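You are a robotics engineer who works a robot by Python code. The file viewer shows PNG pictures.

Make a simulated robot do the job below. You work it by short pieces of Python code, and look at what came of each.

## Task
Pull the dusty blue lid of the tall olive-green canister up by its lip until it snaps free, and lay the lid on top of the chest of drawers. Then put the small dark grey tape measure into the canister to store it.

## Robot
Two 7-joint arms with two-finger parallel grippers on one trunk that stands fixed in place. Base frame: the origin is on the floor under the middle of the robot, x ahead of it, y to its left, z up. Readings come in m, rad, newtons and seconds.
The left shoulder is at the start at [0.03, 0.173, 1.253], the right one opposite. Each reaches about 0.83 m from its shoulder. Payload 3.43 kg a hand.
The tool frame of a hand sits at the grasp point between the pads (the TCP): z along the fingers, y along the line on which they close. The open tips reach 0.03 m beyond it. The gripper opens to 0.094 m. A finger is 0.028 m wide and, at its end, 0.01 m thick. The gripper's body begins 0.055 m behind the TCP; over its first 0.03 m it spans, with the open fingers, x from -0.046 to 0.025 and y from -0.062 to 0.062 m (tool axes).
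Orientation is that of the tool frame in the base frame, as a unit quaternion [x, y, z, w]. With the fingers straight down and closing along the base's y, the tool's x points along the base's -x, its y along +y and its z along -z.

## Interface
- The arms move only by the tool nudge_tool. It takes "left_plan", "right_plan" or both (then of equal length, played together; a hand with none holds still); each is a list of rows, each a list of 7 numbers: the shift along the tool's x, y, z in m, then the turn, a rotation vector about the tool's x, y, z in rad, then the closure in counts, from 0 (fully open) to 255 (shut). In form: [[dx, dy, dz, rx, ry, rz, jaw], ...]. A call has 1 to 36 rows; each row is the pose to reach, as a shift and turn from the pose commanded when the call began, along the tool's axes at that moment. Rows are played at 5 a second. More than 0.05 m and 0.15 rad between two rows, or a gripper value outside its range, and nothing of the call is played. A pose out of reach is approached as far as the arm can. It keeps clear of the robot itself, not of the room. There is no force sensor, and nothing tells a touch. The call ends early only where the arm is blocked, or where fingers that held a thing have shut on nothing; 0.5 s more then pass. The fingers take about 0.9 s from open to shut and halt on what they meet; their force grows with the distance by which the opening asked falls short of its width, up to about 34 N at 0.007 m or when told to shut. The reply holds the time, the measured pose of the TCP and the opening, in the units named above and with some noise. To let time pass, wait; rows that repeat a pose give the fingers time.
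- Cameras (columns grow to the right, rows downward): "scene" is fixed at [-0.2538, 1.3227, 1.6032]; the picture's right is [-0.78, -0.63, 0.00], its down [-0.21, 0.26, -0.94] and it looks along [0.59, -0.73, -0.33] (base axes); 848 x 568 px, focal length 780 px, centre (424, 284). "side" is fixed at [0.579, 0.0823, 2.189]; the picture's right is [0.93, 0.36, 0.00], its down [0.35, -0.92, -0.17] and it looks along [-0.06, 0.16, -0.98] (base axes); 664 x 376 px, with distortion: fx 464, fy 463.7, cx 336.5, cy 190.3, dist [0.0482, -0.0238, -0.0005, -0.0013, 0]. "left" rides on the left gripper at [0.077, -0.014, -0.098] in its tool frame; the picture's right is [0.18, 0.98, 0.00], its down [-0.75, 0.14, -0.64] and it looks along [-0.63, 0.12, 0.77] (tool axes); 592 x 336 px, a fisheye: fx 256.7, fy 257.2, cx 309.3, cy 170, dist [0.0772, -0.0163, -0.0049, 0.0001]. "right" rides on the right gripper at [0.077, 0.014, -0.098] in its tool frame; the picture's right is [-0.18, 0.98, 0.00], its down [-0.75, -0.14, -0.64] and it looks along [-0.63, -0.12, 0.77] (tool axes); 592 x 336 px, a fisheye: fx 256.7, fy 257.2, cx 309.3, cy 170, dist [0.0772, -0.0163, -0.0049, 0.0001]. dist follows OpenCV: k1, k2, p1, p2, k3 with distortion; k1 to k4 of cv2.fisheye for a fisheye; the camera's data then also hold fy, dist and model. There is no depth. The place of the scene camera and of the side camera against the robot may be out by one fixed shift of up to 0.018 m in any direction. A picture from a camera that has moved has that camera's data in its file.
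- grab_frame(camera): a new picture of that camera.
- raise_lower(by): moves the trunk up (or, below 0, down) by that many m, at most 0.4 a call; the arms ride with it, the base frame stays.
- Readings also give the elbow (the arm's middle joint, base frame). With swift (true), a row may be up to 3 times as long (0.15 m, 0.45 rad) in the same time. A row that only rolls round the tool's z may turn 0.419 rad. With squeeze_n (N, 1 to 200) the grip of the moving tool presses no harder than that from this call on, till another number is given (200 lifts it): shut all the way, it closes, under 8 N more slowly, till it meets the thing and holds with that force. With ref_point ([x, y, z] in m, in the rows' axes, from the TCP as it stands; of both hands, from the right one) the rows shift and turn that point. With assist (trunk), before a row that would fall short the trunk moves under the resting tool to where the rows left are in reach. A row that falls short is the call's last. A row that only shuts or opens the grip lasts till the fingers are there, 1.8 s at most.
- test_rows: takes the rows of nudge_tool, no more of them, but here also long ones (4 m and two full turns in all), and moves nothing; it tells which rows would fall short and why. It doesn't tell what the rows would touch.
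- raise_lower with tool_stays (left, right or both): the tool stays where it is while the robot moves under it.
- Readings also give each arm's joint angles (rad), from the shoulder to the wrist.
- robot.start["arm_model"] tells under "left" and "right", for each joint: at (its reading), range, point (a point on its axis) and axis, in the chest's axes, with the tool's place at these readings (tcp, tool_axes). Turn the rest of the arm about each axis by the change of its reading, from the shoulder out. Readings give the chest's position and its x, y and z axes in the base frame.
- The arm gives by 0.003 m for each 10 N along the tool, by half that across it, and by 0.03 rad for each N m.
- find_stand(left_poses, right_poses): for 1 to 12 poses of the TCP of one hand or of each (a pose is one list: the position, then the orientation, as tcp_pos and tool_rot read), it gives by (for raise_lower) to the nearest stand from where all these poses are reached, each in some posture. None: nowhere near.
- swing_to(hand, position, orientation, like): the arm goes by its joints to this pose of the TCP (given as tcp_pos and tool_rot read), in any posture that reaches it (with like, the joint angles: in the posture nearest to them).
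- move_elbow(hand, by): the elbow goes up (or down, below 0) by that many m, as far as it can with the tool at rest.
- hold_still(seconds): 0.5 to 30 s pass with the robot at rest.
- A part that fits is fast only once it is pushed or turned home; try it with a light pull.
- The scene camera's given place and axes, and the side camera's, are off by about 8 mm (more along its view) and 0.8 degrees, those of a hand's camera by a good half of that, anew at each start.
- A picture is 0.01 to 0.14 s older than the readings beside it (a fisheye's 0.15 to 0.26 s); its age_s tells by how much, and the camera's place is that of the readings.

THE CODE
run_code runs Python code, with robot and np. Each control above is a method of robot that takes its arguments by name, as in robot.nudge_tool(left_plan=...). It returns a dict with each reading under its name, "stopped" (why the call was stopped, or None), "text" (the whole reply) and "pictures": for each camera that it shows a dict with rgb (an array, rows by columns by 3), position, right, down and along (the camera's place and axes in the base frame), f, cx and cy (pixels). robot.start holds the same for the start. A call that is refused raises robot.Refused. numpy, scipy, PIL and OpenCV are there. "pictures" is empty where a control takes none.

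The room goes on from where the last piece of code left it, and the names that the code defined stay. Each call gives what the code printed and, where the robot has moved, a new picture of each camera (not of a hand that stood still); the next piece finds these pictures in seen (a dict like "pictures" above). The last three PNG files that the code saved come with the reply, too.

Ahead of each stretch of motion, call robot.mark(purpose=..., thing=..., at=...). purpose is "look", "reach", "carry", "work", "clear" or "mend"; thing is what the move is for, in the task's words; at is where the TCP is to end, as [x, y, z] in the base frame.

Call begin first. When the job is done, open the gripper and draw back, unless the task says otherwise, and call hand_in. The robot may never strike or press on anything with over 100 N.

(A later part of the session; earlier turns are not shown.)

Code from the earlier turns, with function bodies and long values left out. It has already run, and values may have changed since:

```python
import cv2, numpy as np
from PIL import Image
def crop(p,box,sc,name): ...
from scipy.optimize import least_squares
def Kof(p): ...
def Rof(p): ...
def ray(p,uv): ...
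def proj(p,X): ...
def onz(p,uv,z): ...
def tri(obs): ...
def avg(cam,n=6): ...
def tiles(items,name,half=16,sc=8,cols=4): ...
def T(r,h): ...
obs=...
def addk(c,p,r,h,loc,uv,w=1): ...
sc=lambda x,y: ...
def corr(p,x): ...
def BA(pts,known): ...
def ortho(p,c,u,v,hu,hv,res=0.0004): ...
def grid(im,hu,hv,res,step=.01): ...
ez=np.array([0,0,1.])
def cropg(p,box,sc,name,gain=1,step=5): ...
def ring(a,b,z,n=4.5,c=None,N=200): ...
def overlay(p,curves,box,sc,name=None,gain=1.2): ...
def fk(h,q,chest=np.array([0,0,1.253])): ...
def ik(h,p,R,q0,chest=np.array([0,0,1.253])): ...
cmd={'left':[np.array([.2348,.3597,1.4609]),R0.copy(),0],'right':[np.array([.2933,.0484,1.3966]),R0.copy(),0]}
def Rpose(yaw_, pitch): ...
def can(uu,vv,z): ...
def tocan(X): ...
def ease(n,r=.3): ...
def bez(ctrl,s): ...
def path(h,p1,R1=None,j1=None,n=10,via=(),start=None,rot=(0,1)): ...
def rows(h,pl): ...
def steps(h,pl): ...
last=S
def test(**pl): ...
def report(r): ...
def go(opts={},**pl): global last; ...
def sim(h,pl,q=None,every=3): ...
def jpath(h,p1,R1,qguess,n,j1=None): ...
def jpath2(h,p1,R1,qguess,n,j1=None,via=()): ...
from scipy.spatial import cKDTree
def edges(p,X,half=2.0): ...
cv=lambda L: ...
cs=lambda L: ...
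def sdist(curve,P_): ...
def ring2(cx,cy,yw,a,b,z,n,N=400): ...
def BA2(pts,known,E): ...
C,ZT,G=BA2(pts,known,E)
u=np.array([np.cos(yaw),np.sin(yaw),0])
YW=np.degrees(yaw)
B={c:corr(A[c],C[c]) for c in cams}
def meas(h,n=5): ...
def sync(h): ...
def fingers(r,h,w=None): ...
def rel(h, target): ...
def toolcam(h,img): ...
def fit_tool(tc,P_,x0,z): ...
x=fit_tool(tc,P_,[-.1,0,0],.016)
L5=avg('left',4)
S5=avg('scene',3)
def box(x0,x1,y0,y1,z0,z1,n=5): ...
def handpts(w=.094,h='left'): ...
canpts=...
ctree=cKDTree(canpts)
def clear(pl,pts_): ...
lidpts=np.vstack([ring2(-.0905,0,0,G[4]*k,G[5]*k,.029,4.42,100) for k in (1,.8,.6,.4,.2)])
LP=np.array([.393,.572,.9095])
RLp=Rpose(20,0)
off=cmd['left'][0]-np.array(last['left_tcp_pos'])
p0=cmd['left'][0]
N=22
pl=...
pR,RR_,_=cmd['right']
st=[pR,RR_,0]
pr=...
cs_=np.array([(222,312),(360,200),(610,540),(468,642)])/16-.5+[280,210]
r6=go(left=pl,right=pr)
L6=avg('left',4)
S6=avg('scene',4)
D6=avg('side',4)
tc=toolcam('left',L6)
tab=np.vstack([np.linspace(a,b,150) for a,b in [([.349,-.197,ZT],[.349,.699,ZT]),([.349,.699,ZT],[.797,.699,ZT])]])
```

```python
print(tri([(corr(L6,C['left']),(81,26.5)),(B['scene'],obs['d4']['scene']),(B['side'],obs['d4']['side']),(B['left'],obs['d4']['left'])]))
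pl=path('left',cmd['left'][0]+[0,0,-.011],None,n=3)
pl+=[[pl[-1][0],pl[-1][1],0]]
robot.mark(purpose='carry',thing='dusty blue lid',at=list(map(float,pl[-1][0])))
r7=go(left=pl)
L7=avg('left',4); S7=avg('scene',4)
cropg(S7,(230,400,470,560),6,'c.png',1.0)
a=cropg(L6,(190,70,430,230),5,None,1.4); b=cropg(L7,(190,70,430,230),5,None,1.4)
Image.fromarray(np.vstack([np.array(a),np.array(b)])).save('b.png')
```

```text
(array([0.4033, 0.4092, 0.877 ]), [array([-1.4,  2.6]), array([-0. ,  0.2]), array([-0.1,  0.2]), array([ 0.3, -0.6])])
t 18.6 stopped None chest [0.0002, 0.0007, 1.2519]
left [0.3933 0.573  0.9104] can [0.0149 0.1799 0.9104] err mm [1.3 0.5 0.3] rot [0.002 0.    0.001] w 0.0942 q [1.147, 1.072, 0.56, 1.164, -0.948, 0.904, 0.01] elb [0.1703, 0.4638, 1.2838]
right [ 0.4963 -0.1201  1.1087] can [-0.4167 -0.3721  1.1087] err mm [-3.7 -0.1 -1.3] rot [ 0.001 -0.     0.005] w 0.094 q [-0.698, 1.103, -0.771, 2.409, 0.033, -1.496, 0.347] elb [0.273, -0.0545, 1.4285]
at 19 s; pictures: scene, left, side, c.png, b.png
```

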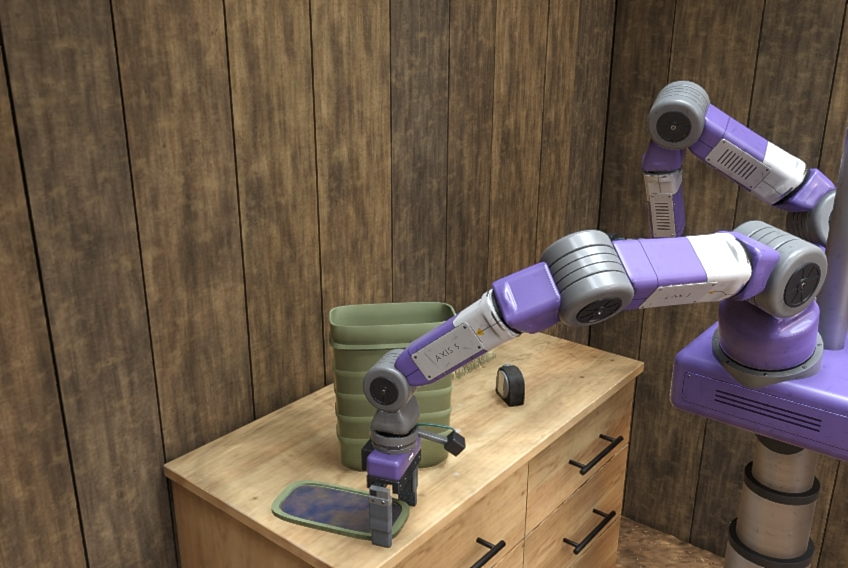

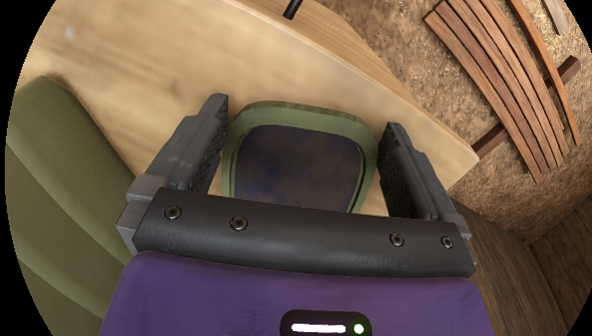

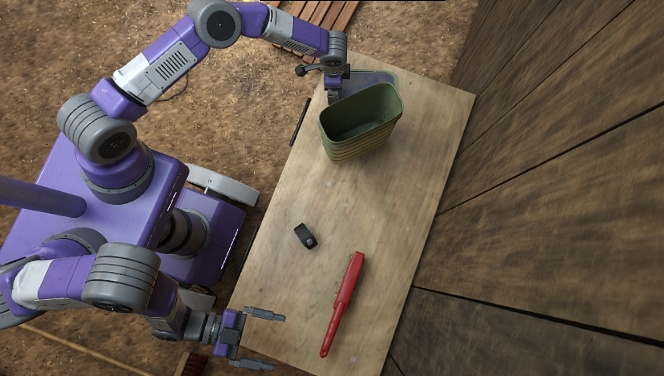

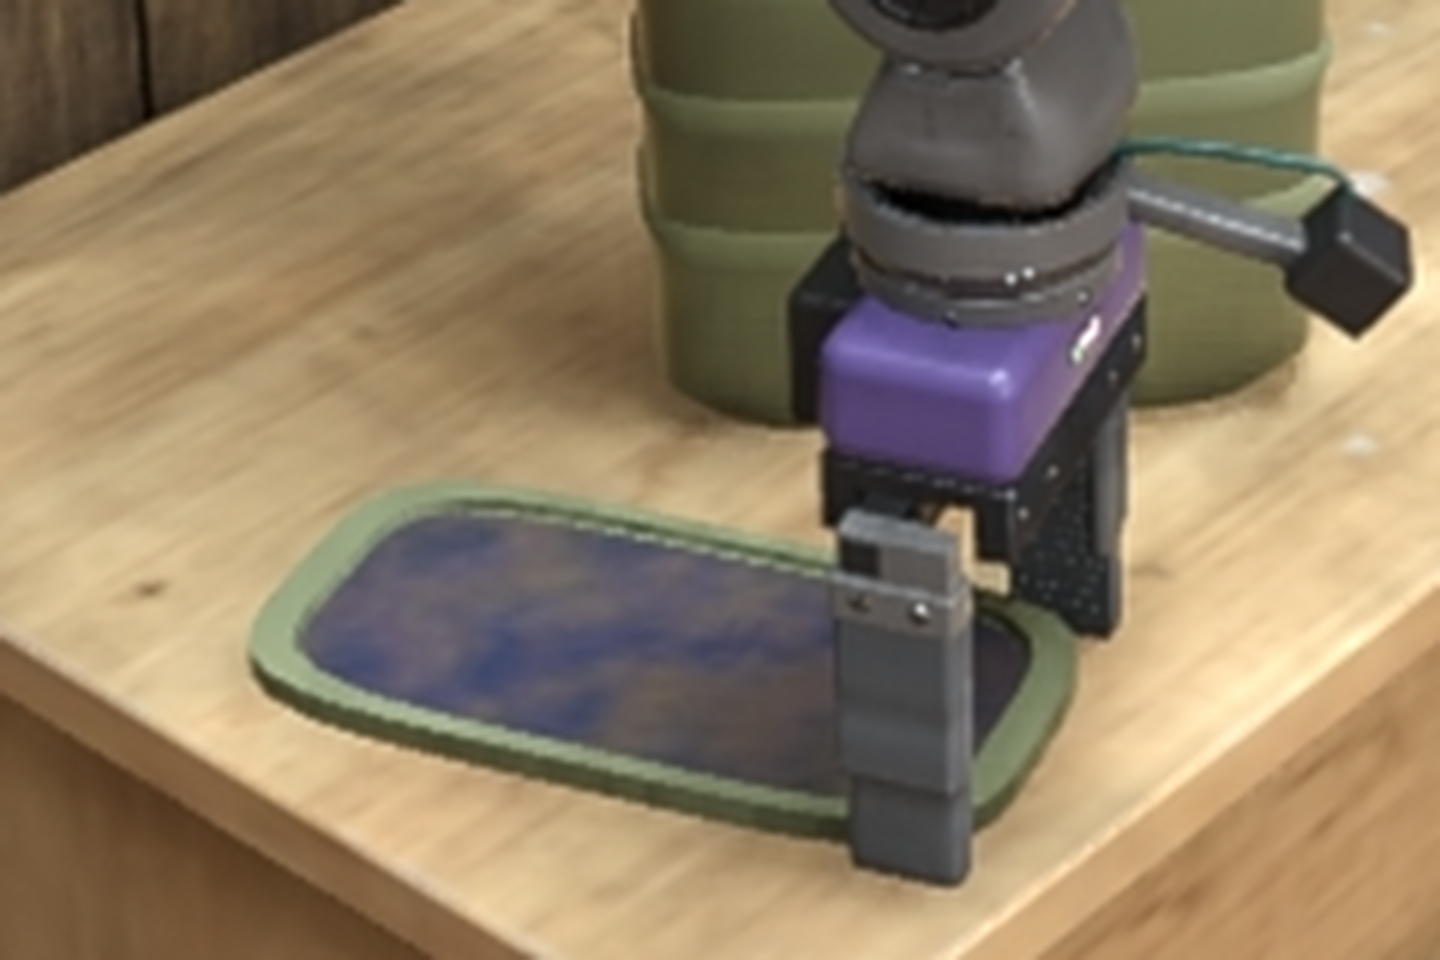

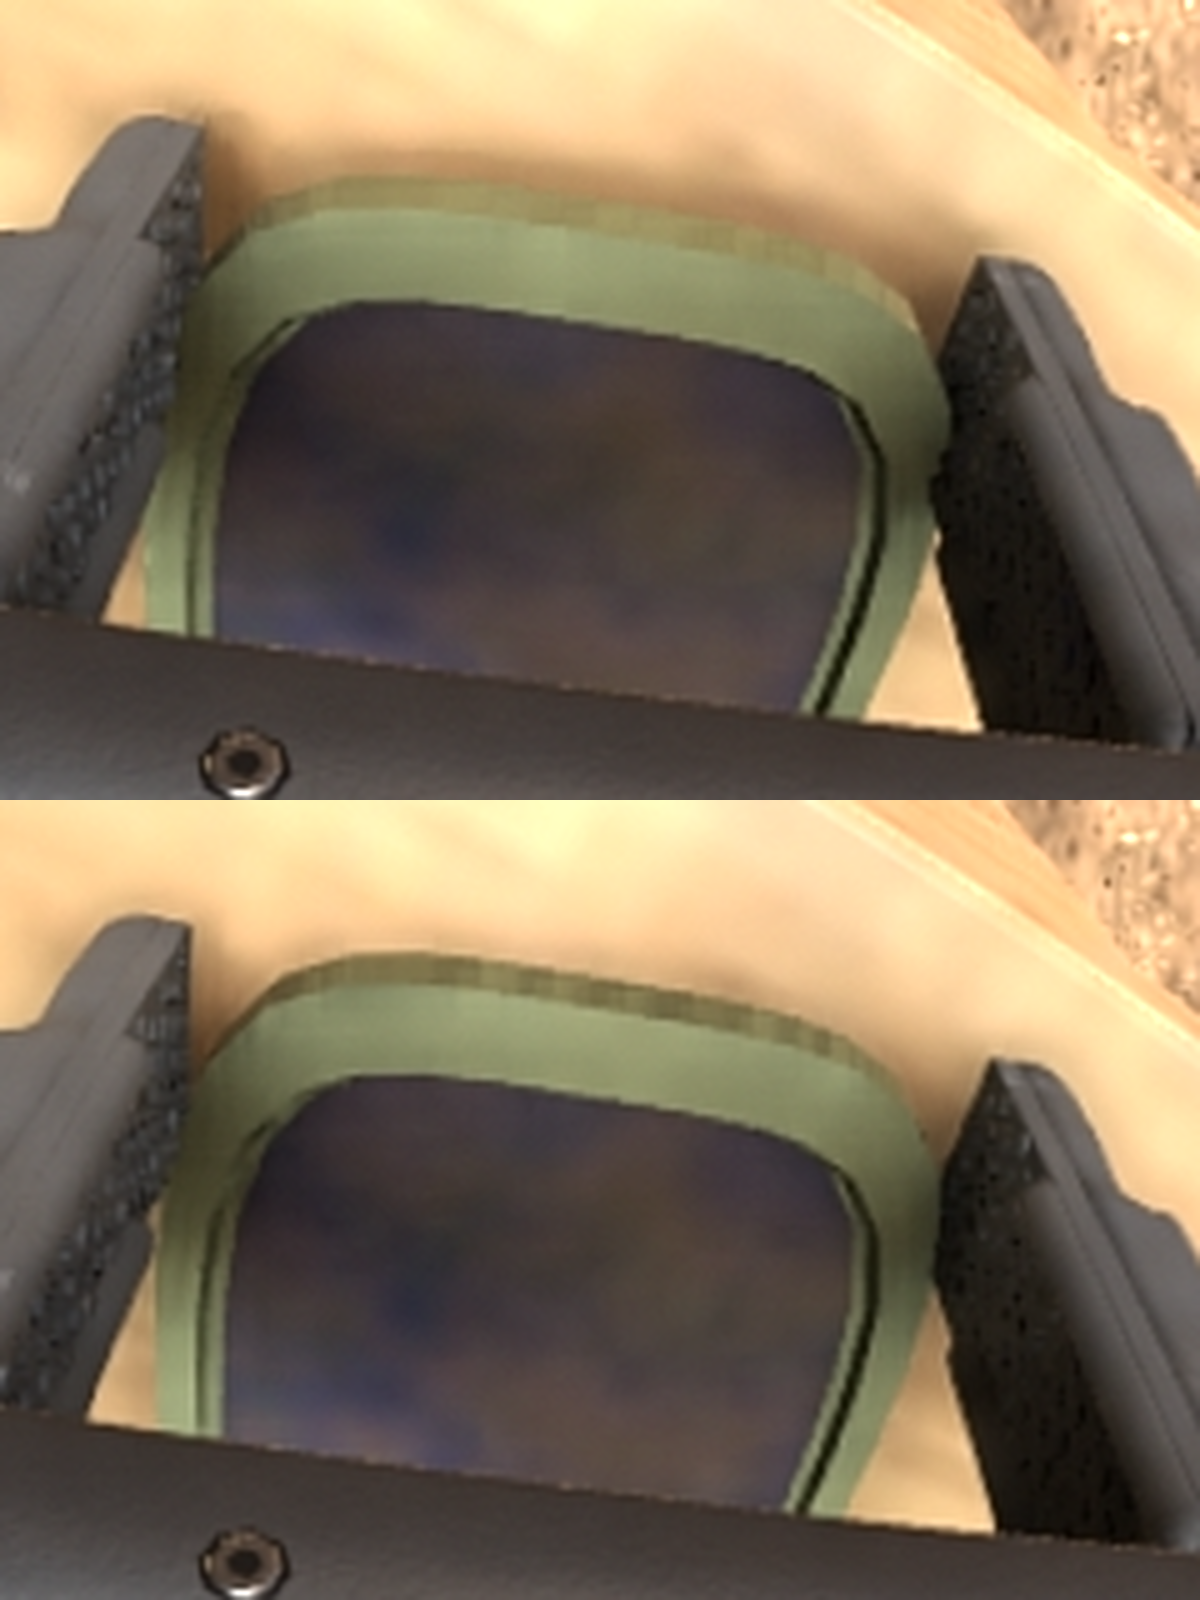

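```python
TC=np.array([.482,.1295,0]); TH=-32; td=np.array([np.cos(np.radians(TH)),np.sin(np.radians(TH)),0])
p0,Ra,_=cmd['left']; TP=TC-.0105*td+[0,0,.99]
pl=path('left',TP,Rpose(TH,0),n=22,via=[p0+Ra[:,0]*.06+[0,0,.03],[.29,.50,1.0],[.27,.33,1.03],[.38,.20,1.04],TP-.02*td+[0,0,.035]],rot=(.12,.9))
for i,x_ in enumerate(pl): x_[2]=80*np.clip((i-8)/8,0,1)
print('hand',clear(pl,handpts())); print(np.array([p[0] for p in pl]))
test(left=pl); sim('left',pl)
```

```text
hand [ 60  64  67  69  66  60  55  58  59  55  49  40  47  59  75  93 105 113
 123 131 135 136]
[[0.3888 0.5713 0.9118]
 [0.3799 0.5673 0.9172]
 [0.3668 0.5593 0.9263]
 [0.3519 0.5458 0.9386]
 [0.3378 0.5261 0.9525]
 [0.3266 0.501  0.9664]
 [0.3195 0.4725 0.9789]
 [0.3164 0.4427 0.9897]
 [0.3169 0.4121 0.9988]
 [0.3206 0.3814 1.0064]
 [0.3272 0.3508 1.0126]
 [0.3365 0.3207 1.0176]
 [0.3483 0.2912 1.0212]
 [0.3624 0.2627 1.0235]
 [0.3787 0.2353 1.0244]
 [0.397  0.2092 1.0236]
 [0.4165 0.1855 1.021 ]
 [0.4356 0.1656 1.0162]
 [0.4523 0.1505 1.0092]
 [0.4647 0.1408 1.0008]
 [0.4713 0.1362 0.9931]
 [0.4731 0.1351 0.99  ]]
left steps [0.032 0.068]
every row is in reach
0 [ 1.16  1.05  0.56  1.2  -0.95  0.89  0.03] err 0.0 elb [0.17 0.47 1.29] wr [0.39 0.57 1.12]
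3 [ 1.23  0.88  0.55  1.49 -0.97  0.79  0.13] err 0.0 elb [0.14 0.47 1.34] wr [0.35 0.55 1.14]
6 [ 1.25  0.66  0.57  1.89 -1.04  0.68  0.2 ] err 0.0 elb [0.12 0.45 1.4 ] wr [0.32 0.47 1.18]
9 [ 1.12  0.54  0.6   2.15 -1.14  0.64  0.33] err 0.0 elb [0.13 0.42 1.44] wr [0.32 0.38 1.21]
12 [ 0.91  0.57  0.65  2.22 -1.21  0.72  0.47] err 0.0 elb [0.17 0.4  1.44] wr [0.35 0.29 1.23]
15 [ 0.67  0.73  0.68  2.11 -1.22  0.85  0.48] err 0.0 elb [0.23 0.37 1.42] wr [0.4  0.21 1.23]
18 [ 0.49  0.92  0.68  1.88 -1.22  0.95  0.4 ] err 0.0 elb [0.28 0.34 1.38] wr [0.45 0.15 1.21]
21 [ 0.44  1.01  0.65  1.77 -1.24  0.97  0.4 ] err 0.0 elb [0.3  0.32 1.35] wr [0.47 0.14 1.2 ]
at 19 s; pictures: scene, side
```

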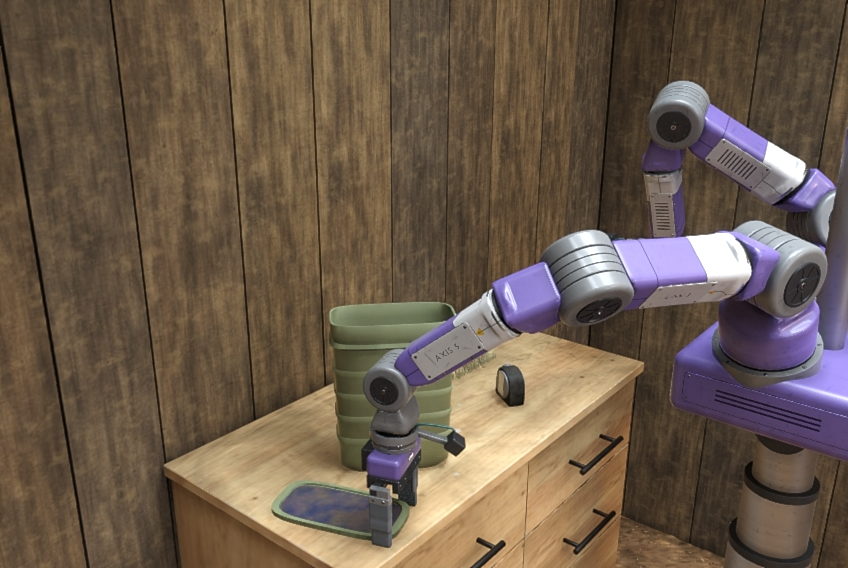

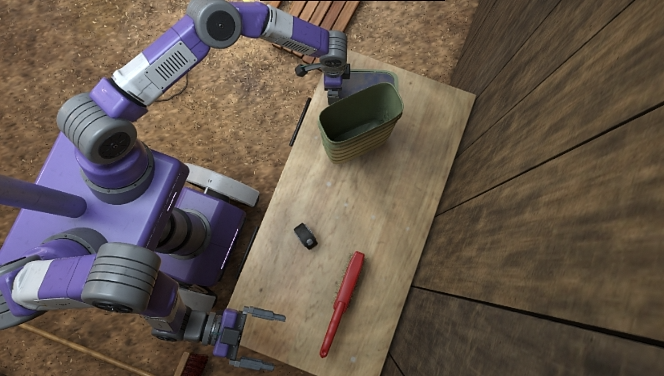

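```python
robot.mark(purpose='reach',thing='small dark grey tape measure',at=list(map(float,TP)))
r8=go(left=pl)
L8=avg('left',5); S8=avg('scene',4)
tn=np.array([-td[1],td[0],0])
def tapemodel(c,zb=ZT,L=.068,W=.030,H=.063):
    a=np.linspace(0,np.pi,30); prof=np.vstack([np.c_[L/2*np.cos(a),H-L/2+L/2*np.sin(a)],np.linspace([-L/2,H-L/2],[-L/2,0],10),np.linspace([-L/2,0],[L/2,0],20),np.linspace([L/2,0],[L/2,H-L/2],10)])
    return np.vstack([c+np.outer(prof[:,0],td)+np.outer(prof[:,1]+zb,ez)+s*W/2*tn for s in(-1,1)])
overlay(corr(L8,C['left']),[tapemodel(TC),fingers(r8,'left')],(200,30,420,210),6,'b.png',1.5)
overlay(corr(S8,C['scene']),[tapemodel(TC),fingers(r8,'left')],(465,310,565,420),10,'c.png',1.3)
```

```text
t 23.5 stopped None chest [0.0002, 0.0008, 1.2522]
left [0.4734 0.1362 0.9891] can [-0.2466 -0.179   0.9891] err mm [ 0.3  1.1 -0.9] rot [ 0.002  0.001 -0.001] w 0.064 q [0.44, 1.016, 0.649, 1.765, -1.236, 0.963, 0.389] elb [0.2988, 0.3246, 1.3541]
right [ 0.4963 -0.12    1.1087] can [-0.4166 -0.3721  1.1087] err mm [-3.7  0.  -1.3] rot [ 0.001 -0.     0.005] w 0.094 q [-0.698, 1.103, -0.771, 2.407, 0.033, -1.496, 0.347] elb [0.273, -0.0545, 1.4285]
at 23 s; pictures: scene, left, side, b.png, c.png
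```

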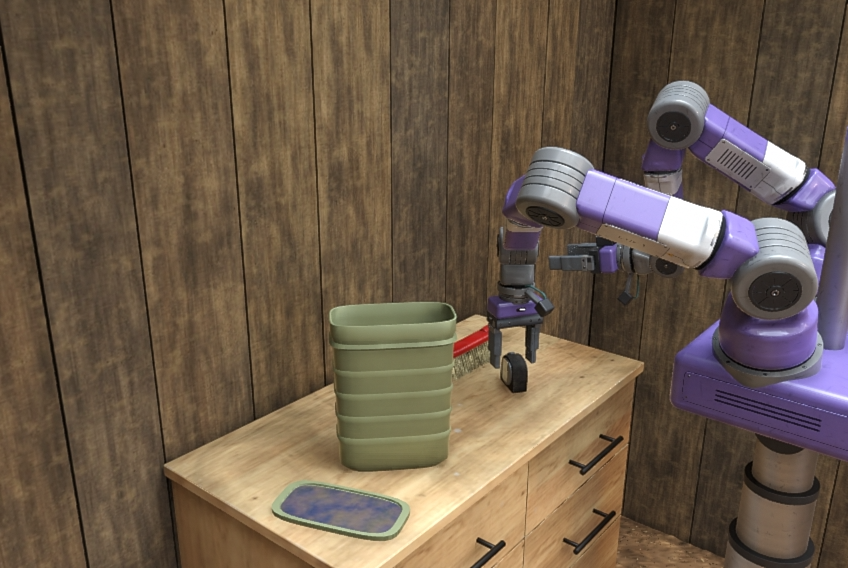

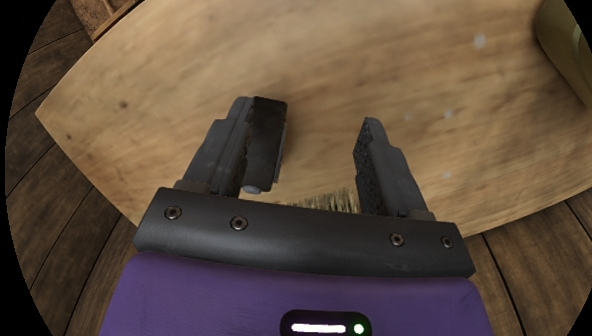

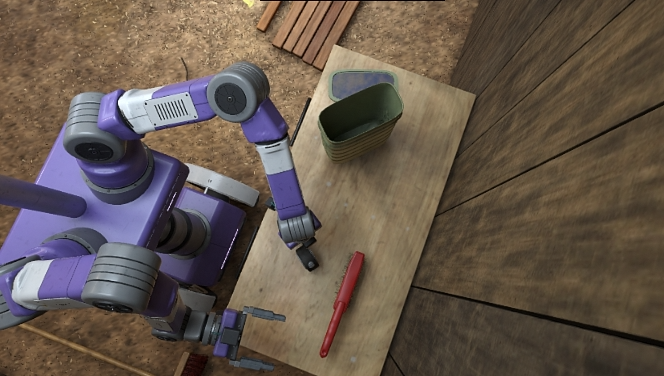

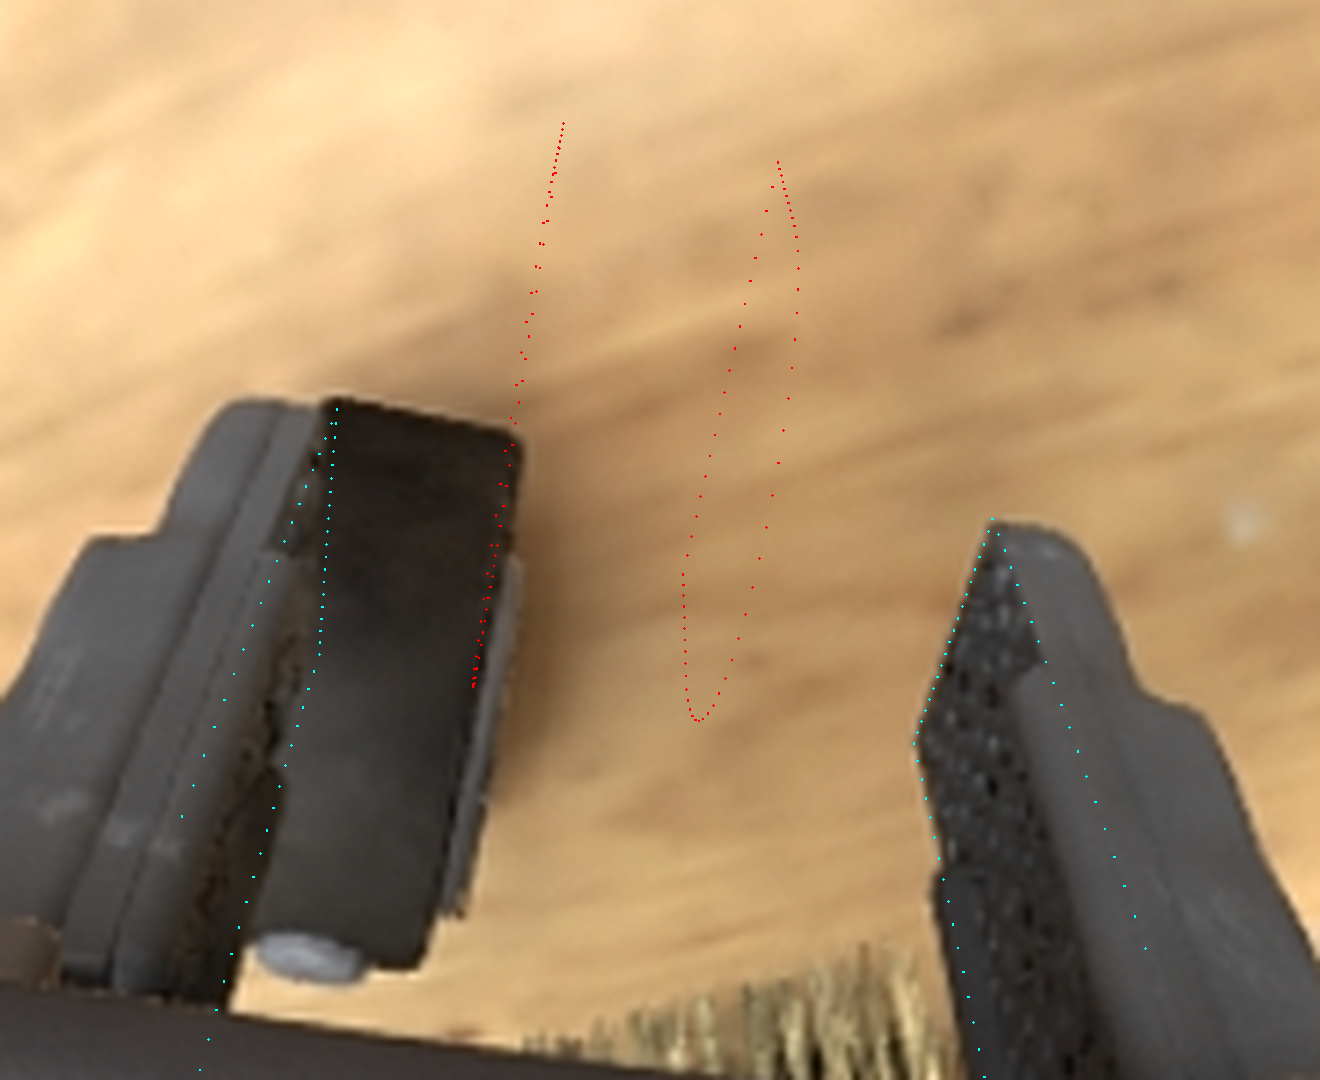

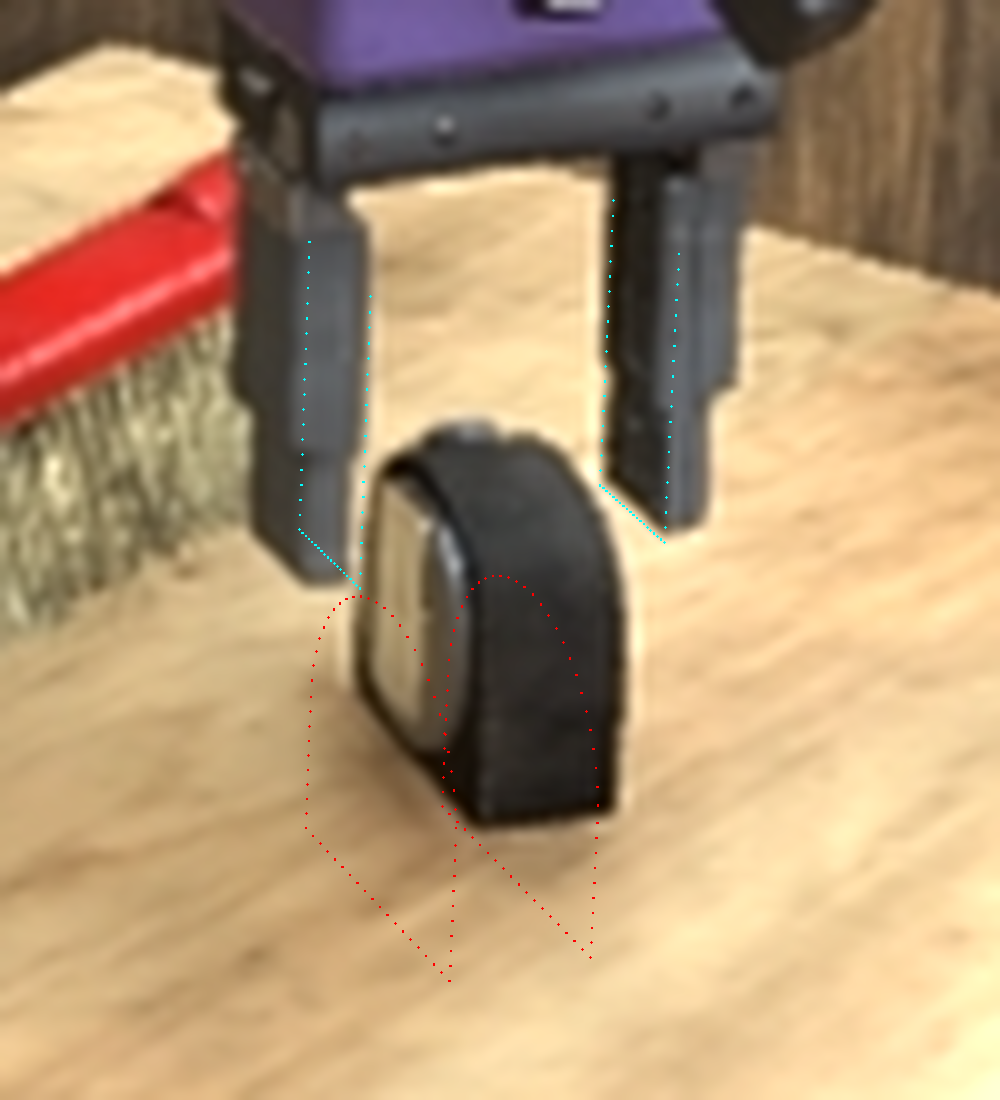

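```python
D8=avg('side',4); L8b=avg('left',3); S8b=avg('scene',3)
print('still?',np.abs(L8b['rgb'][80:200,230:300].astype(float)-L8['rgb'][80:200,230:300]).mean())
qL=corr(L8,C['left']); qS=corr(S8,C['scene']); qD=corr(D8,C['side'])
print(onz(qL,np.array([(325,393),(527,435)])/6-.5+[200,30],ZT))
print(onz(qS,np.array([(352,688),(480,828),(618,812)])/10-.5+[465,310],ZT))
print('button',tri([(qS,np.array([468,428])/10-.5+[465,310]),(qL,np.array([306,958])/6-.5+[200,30])]))
a=cropg(D8,(285,235,335,285),14,None,1.5); b=cropg(D6,(285,210,335,260),14,None,1.5)
Image.fromarray(np.hstack([np.array(a),np.array(b)])).save('a.png')
d=np.abs(S8['rgb'].astype(float)-S7['rgb']).mean(2); Image.fromarray(np.clip(d*3,0,255).astype(np.uint8)).save('b.png')
```

```text
still? 3.7834920634920635
[[0.4688 0.0856 0.8773]
 [0.487  0.111  0.8773]]
[[0.5472 0.065  0.8773]
 [0.4918 0.1019 0.8773]
 [0.4742 0.0783 0.8773]]
button (array([0.5185, 0.0691, 0.9454]), [array([0.3, 0.2]), array([0.5, 0.8])])
at 23 s; pictures: a.png, b.png
```

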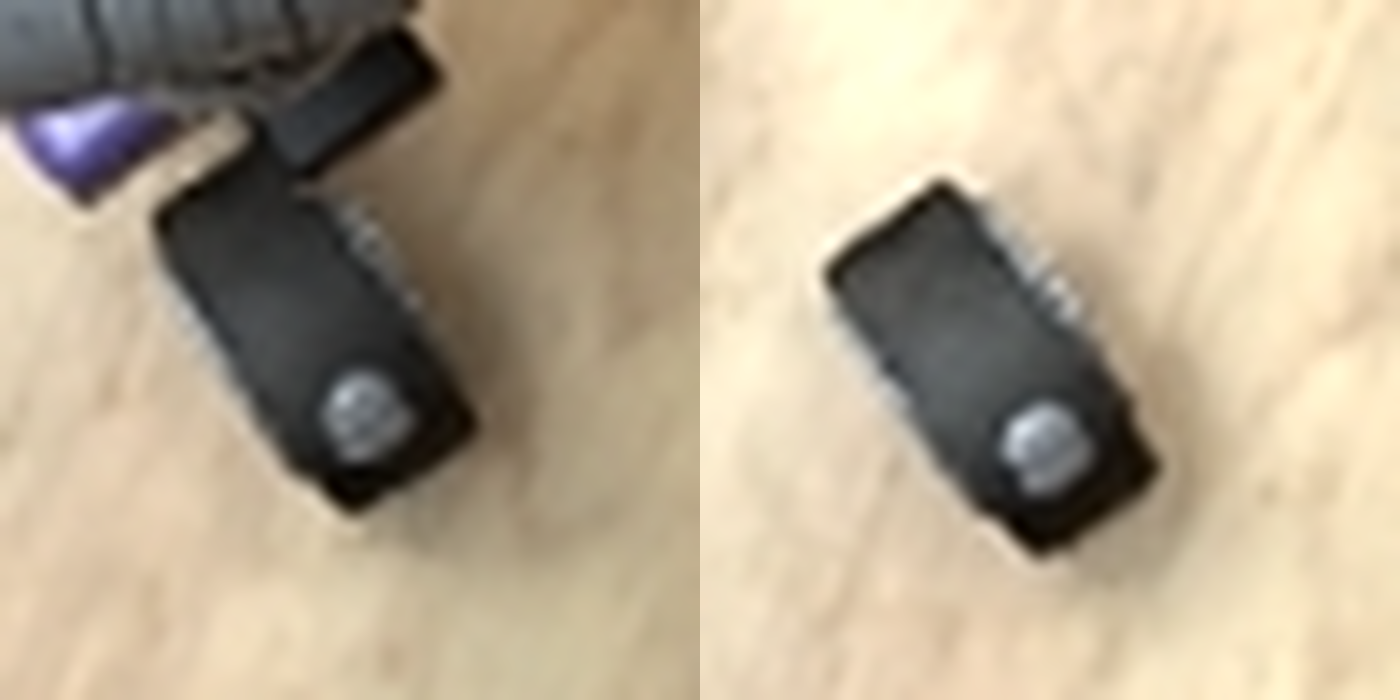

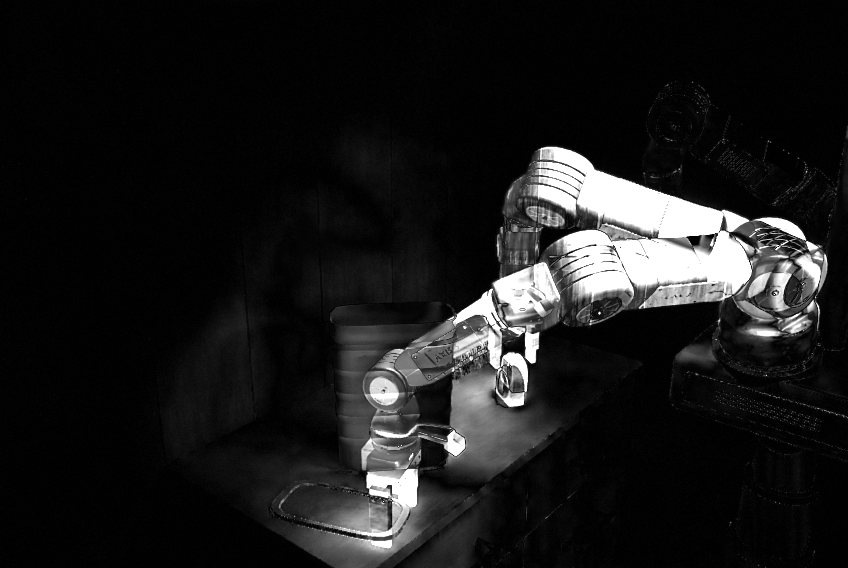

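```python
ob=[(qL,np.array((325,393))/6-.5+[200,30],(-1,-1),1),(qL,np.array((527,435))/6-.5+[200,30],(-1,1),1),
(qS,np.array((352,688))/10-.5+[465,310],(1,1),.7),(qS,np.array((480,828))/10-.5+[465,310],(-1,1),.7),(qS,np.array((618,812))/10-.5+[465,310],(-1,-1),.7),
(qD,np.array((152,215))/14-.5+[285,235],(-1,-1),1),(qD,np.array((482,425))/14-.5+[285,235],(1,1),1),(qD,np.array((350,520))/14-.5+[285,235],(1,-1),1)]
def f(x):
    d=np.array([np.cos(x[2]),np.sin(x[2]),0]); n=np.array([-d[1],d[0],0])
    return np.concatenate([(proj(q,np.array([x[0],x[1],x[5]])+s[0]*x[3]/2*d+s[1]*x[4]/2*n)[0]-uv)*w for q,uv,s,w in ob])
s=least_squares(f,[.51,.075,-.56,.068,.03,.878],x_scale=.01); print(s.x,np.degrees(s.x[2]),np.round(s.fun,1))
TC=np.array([s.x[0],s.x[1],0]); TH=np.degrees(s.x[2]); td=np.array([np.cos(s.x[2]),np.sin(s.x[2]),0]); tn=np.array([-td[1],td[0],0])
tm=tapemodel(TC,s.x[5],s.x[3],s.x[4],.066)
overlay(qL,[tm],(200,60,380,210),6,'b.png',1.8)
overlay(qS,[tm],(480,335,545,405),12,'c.png',1.3)
```

```text
[ 0.5058  0.0785 -0.6224  0.0721  0.0308  0.8815] -35.661407598822244 [-0.1  0.1 -0.   0.2  0.  -0.4  0.   0.5  0.4  0.4  0.1 -0.4 -0.   0.1
  0.1 -0.4]
at 23 s; pictures: b.png, c.png
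```

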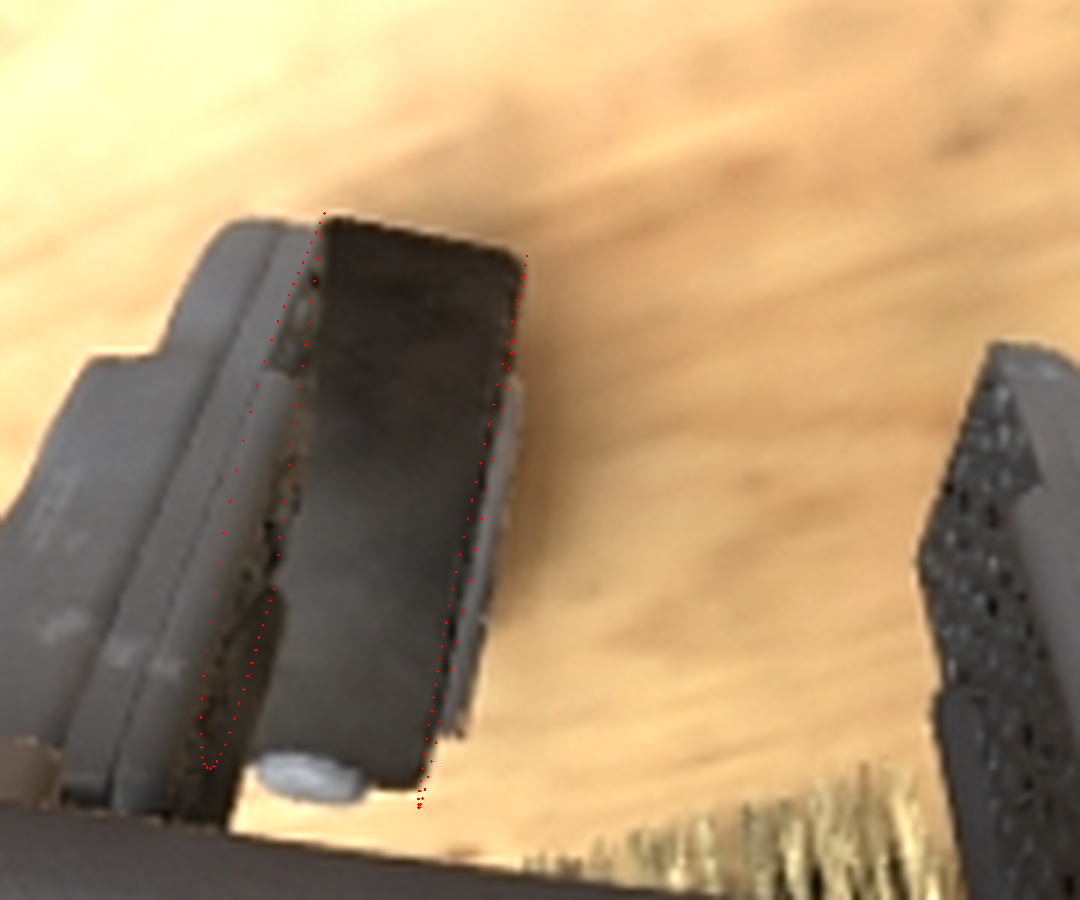

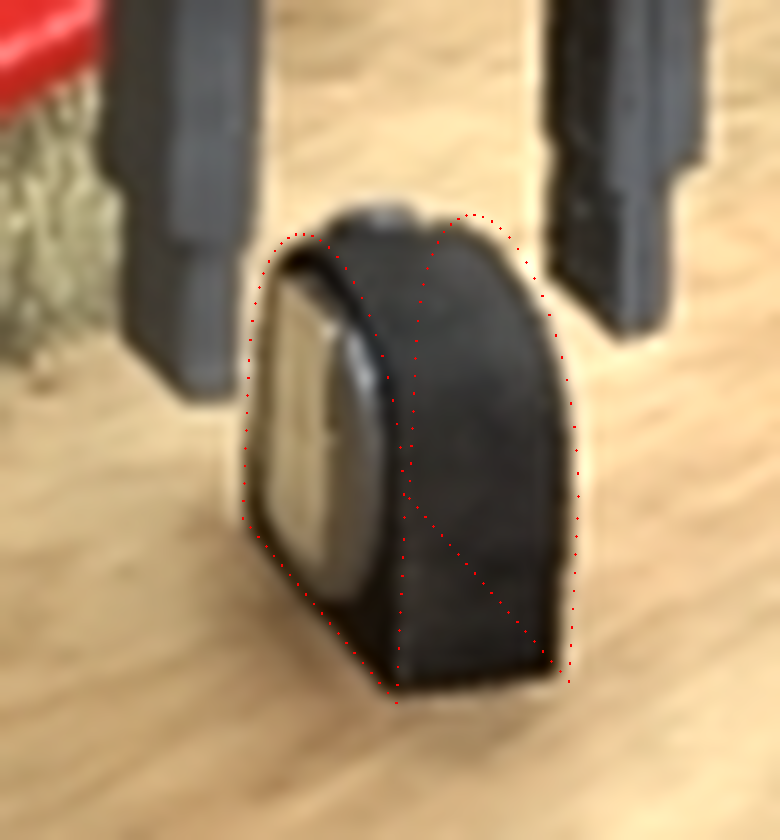

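```python
TG=TC-.0105*td+[0,0,.948]
tg=rel('left',TG)
pl=path('left',tg,Rpose(TH,0),n=7,via=[tg-.012*td+[0,0,.042],tg+[0,0,.028]])
print(np.array([[(p[0]-TC)@td,(p[0]-TC)@tn,p[0][2]-.03] for p in pl])); print(steps('left',pl))
robot.mark(purpose='reach',thing='small dark grey tape measure',at=list(map(float,TG)))
r9=go(left=pl)
L9=avg('left',4); S9=avg('scene',3)
overlay(corr(L9,C['left']),[tm,fingers(r9,'left')],(200,50,420,230),5,'b.png',1.7)
overlay(corr(S9,C['scene']),[tm,fingers(r9,'left')],(465,310,565,410),9,'c.png',1.3)
```

```text
[[-0.0552  0.0237  0.96  ]
 [-0.0442  0.016   0.9594]
 [-0.0318  0.0082  0.9566]
 [-0.0202  0.0022  0.9498]
 [-0.0126 -0.0006  0.9375]
 [-0.0103 -0.0011  0.9243]
 [-0.0101 -0.0011  0.9189]]
(np.float64(0.014868286081527175), 0.01155033606964714)
t 25.2 stopped None chest [0.0002, 0.0007, 1.2515]
left [0.4984 0.0832 0.9503] can [-0.2679 -0.2336  0.9503] err mm [ 1.5 -0.3  1.4] rot [ 0.001 -0.003 -0.002] w 0.064 q [0.318, 1.194, 0.618, 1.587, -1.279, 0.974, 0.375] elb [0.3306, 0.278, 1.3115]
right [ 0.4963 -0.1201  1.1088] can [-0.4167 -0.3721  1.1088] err mm [-3.7 -0.1 -1.2] rot [-0.002  0.003  0.005] w 0.094 q [-0.7, 1.101, -0.771, 2.409, 0.031, -1.494, 0.347] elb [0.273, -0.0545, 1.4285]
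at 25 s; pictures: scene, left, side, b.png, c.png
```

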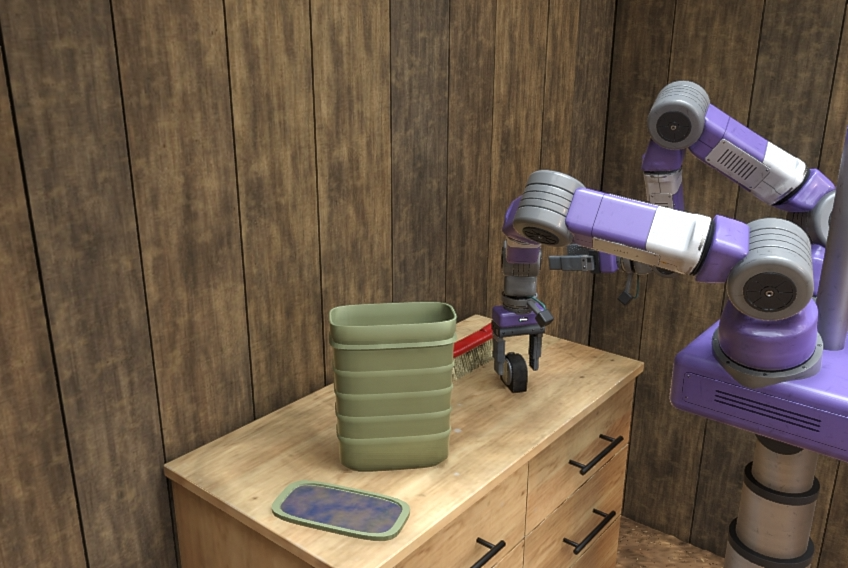

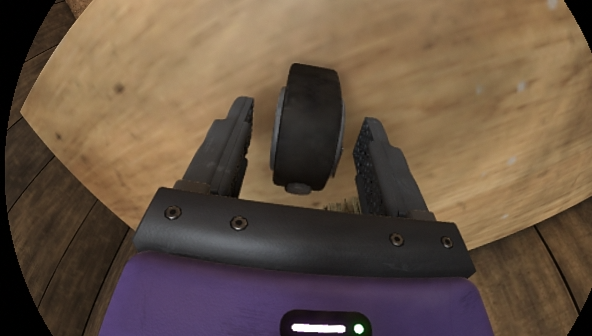

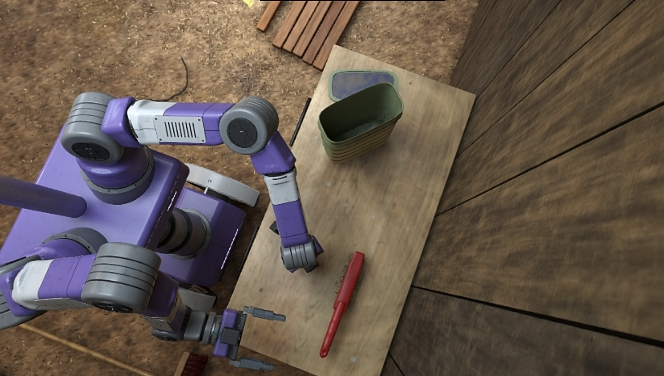

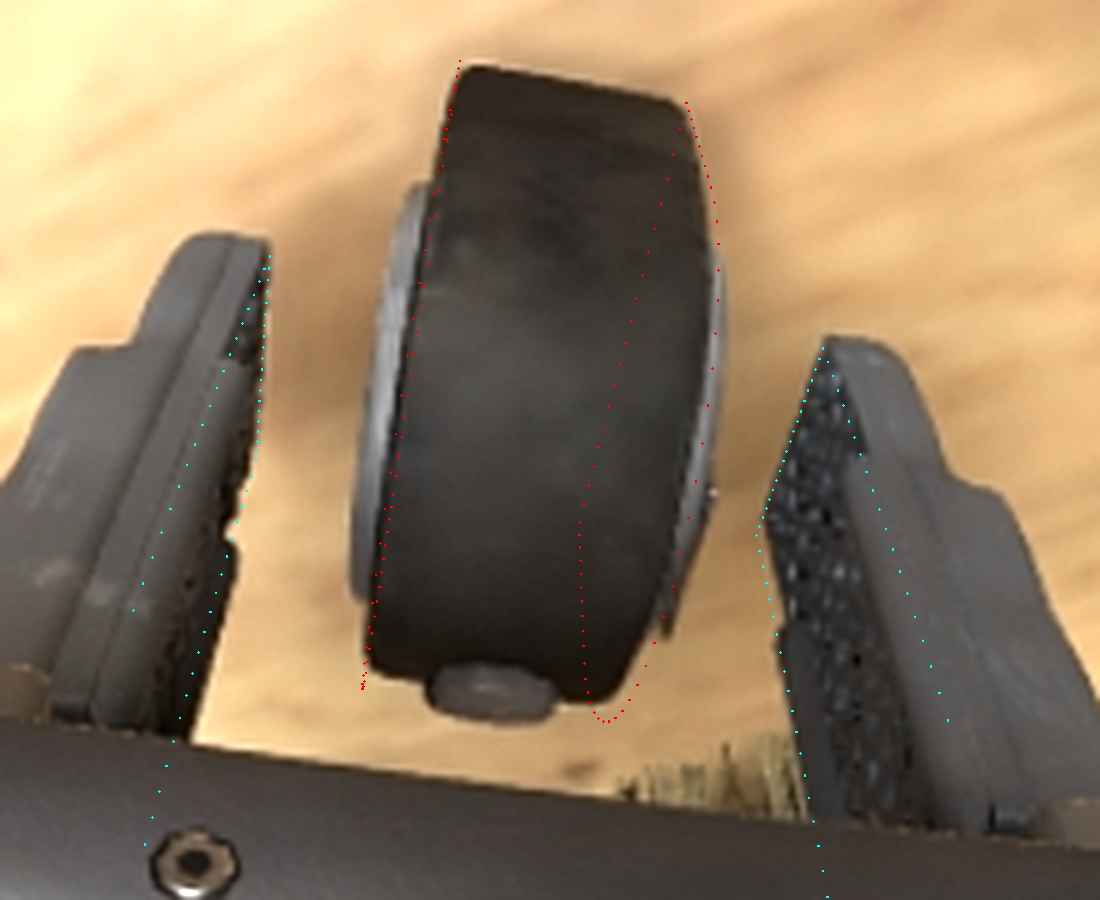

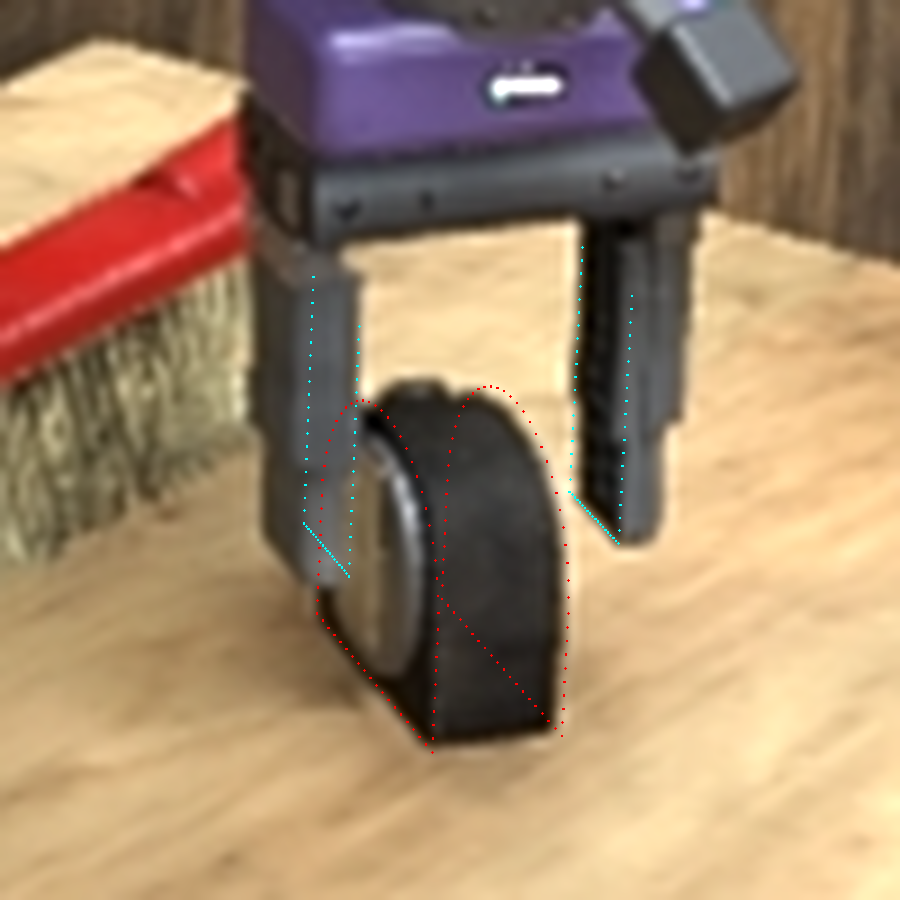

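```python
robot.mark(purpose='reach',thing='small dark grey tape measure',at=list(map(float,TG)))
r10=go(left=[[cmd['left'][0],cmd['left'][1],200]])
L10=avg('left',4); S10=avg('scene',6); D10=avg('side',6)
qS=corr(S10,C['scene']); qD=corr(D10,C['side'])
rs=[ring(.0995,.0487,1.145,4.42),ring(.0965,.0457,1.145,4.42)]
a=overlay(qS,rs,(320,290,470,350),9); b=overlay(qD,rs,(305,72,417,152),12)
o=Image.new('RGB',(1350,a.height+b.height)); o.paste(a,(0,0)); o.paste(b,(0,a.height)); o.save('a.png')
cropg(L10,(200,50,420,230),4,'b.png',1.7)
tapepts=box(-.045,.027,-.018,.018,.005,.071,7)
p0=cmd['left'][0]; RI=Rpose(YW-90,0); TI=can(0,.010,1.236)
pl=path('left',rel('left',TI),RI,n=21,via=[p0+[0,0,.15],[.49,.12,1.25],[.495,.28,1.28],TI+[0,-.03,.02]])
print('tape',clear(pl,tapepts)); print('hand',clear(pl,handpts(.035))); print(np.array([p[0] for p in pl]))
pl2=path('left',rel('left',can(0,.01,1.05)),RI,n=10,start=pl[-1])
test(left=pl+pl2); sim('left',pl+pl2)
```

```text
t 26.2 stopped None chest [0.0002, 0.0007, 1.2515]
left [0.4986 0.0834 0.9498] can [-0.2676 -0.2336  0.9498] err mm [ 1.7 -0.1  0.9] rot [ 0.001 -0.004 -0.002] w 0.036 q [0.318, 1.196, 0.616, 1.587, -1.281, 0.972, 0.375] elb [0.3309, 0.2751, 1.3137]
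right [ 0.4963 -0.1201  1.1086] can [-0.4167 -0.3721  1.1086] err mm [-3.7 -0.1 -1.4] rot [-0.002  0.003  0.005] w 0.094 q [-0.7, 1.101, -0.771, 2.409, 0.031, -1.494, 0.347] elb [0.273, -0.0545, 1.4285]
tape [237 237 235 232 226 217 205 189 170 146 120  90  63  41  35  36  34  30
  25  24  21]
hand [189 189 188 186 184 186 179 170 163 146 124 104  88  79  77  77  75  75
  74  67  63]
[[0.4969 0.0835 0.9531]
 [0.4969 0.0836 0.9656]
 [0.4968 0.0844 0.9855]
 [0.4966 0.0865 1.0115]
 [0.4962 0.0908 1.042 ]
 [0.4957 0.0982 1.0746]
 [0.4953 0.1091 1.1069]
 [0.4949 0.124  1.1375]
 [0.4947 0.143  1.1658]
 [0.4948 0.1662 1.1908]
 [0.4952 0.1931 1.2118]
 [0.4959 0.2228 1.2284]
 [0.497  0.2545 1.2407]
 [0.4982 0.2876 1.249 ]
 [0.4997 0.3214 1.2534]
 [0.5013 0.3547 1.2543]
 [0.5027 0.3854 1.2521]
 [0.5039 0.4111 1.2477]
 [0.5046 0.4302 1.2422]
 [0.5047 0.4416 1.2373]
 [0.5046 0.4453 1.2351]]
left steps [0.034 0.008]
every row is in reach
0 [ 0.31  1.18  0.62  1.59 -1.27  0.98  0.37] err 0.0 elb [0.33 0.28 1.31] wr [0.5  0.08 1.16]
3 [ 0.32  1.07  0.69  1.64 -1.19  1.06  0.33] err 0.0 elb [0.32 0.29 1.35] wr [0.5  0.09 1.22]
6 [ 0.37  0.89  0.82  1.65 -1.04  1.21  0.2 ] err 0.0 elb [0.29 0.31 1.4 ] wr [0.5  0.11 1.31]
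9 [ 0.48  0.72  0.92  1.58 -0.91  1.36 -0.01] err 0.0 elb [0.25 0.33 1.44] wr [0.49 0.17 1.4 ]
12 [ 0.64  0.63  0.97  1.45 -0.85  1.48 -0.29] err 0.0 elb [0.21 0.35 1.45] wr [0.5  0.25 1.45]
15 [ 0.76  0.65  0.97  1.24 -0.87  1.56 -0.58] err 0.0 elb [0.2  0.37 1.44] wr [0.5  0.35 1.46]
18 [ 0.8   0.72  0.94  1.04 -0.91  1.6  -0.8 ] err 0.0 elb [0.21 0.39 1.42] wr [0.5  0.43 1.45]
21 [ 0.82  0.75  0.93  1.02 -0.93  1.59 -0.84] err 0.0 elb [0.21 0.39 1.41] wr [0.5  0.45 1.43]
24 [ 0.88  0.8   0.91  1.15 -0.96  1.44 -0.79] err 0.0 elb [0.21 0.41 1.39] wr [0.5  0.45 1.37]
27 [ 0.92  0.88  0.87  1.22 -1.02  1.3  -0.75] err 0.0 elb [0.21 0.42 1.36] wr [0.5  0.45 1.3 ]
30 [ 0.92  0.95  0.83  1.24 -1.06  1.23 -0.73] err 0.0 elb [0.22 0.42 1.34] wr [0.5  0.45 1.25]
at 26 s; pictures: scene, left, side, a.png, b.png
```

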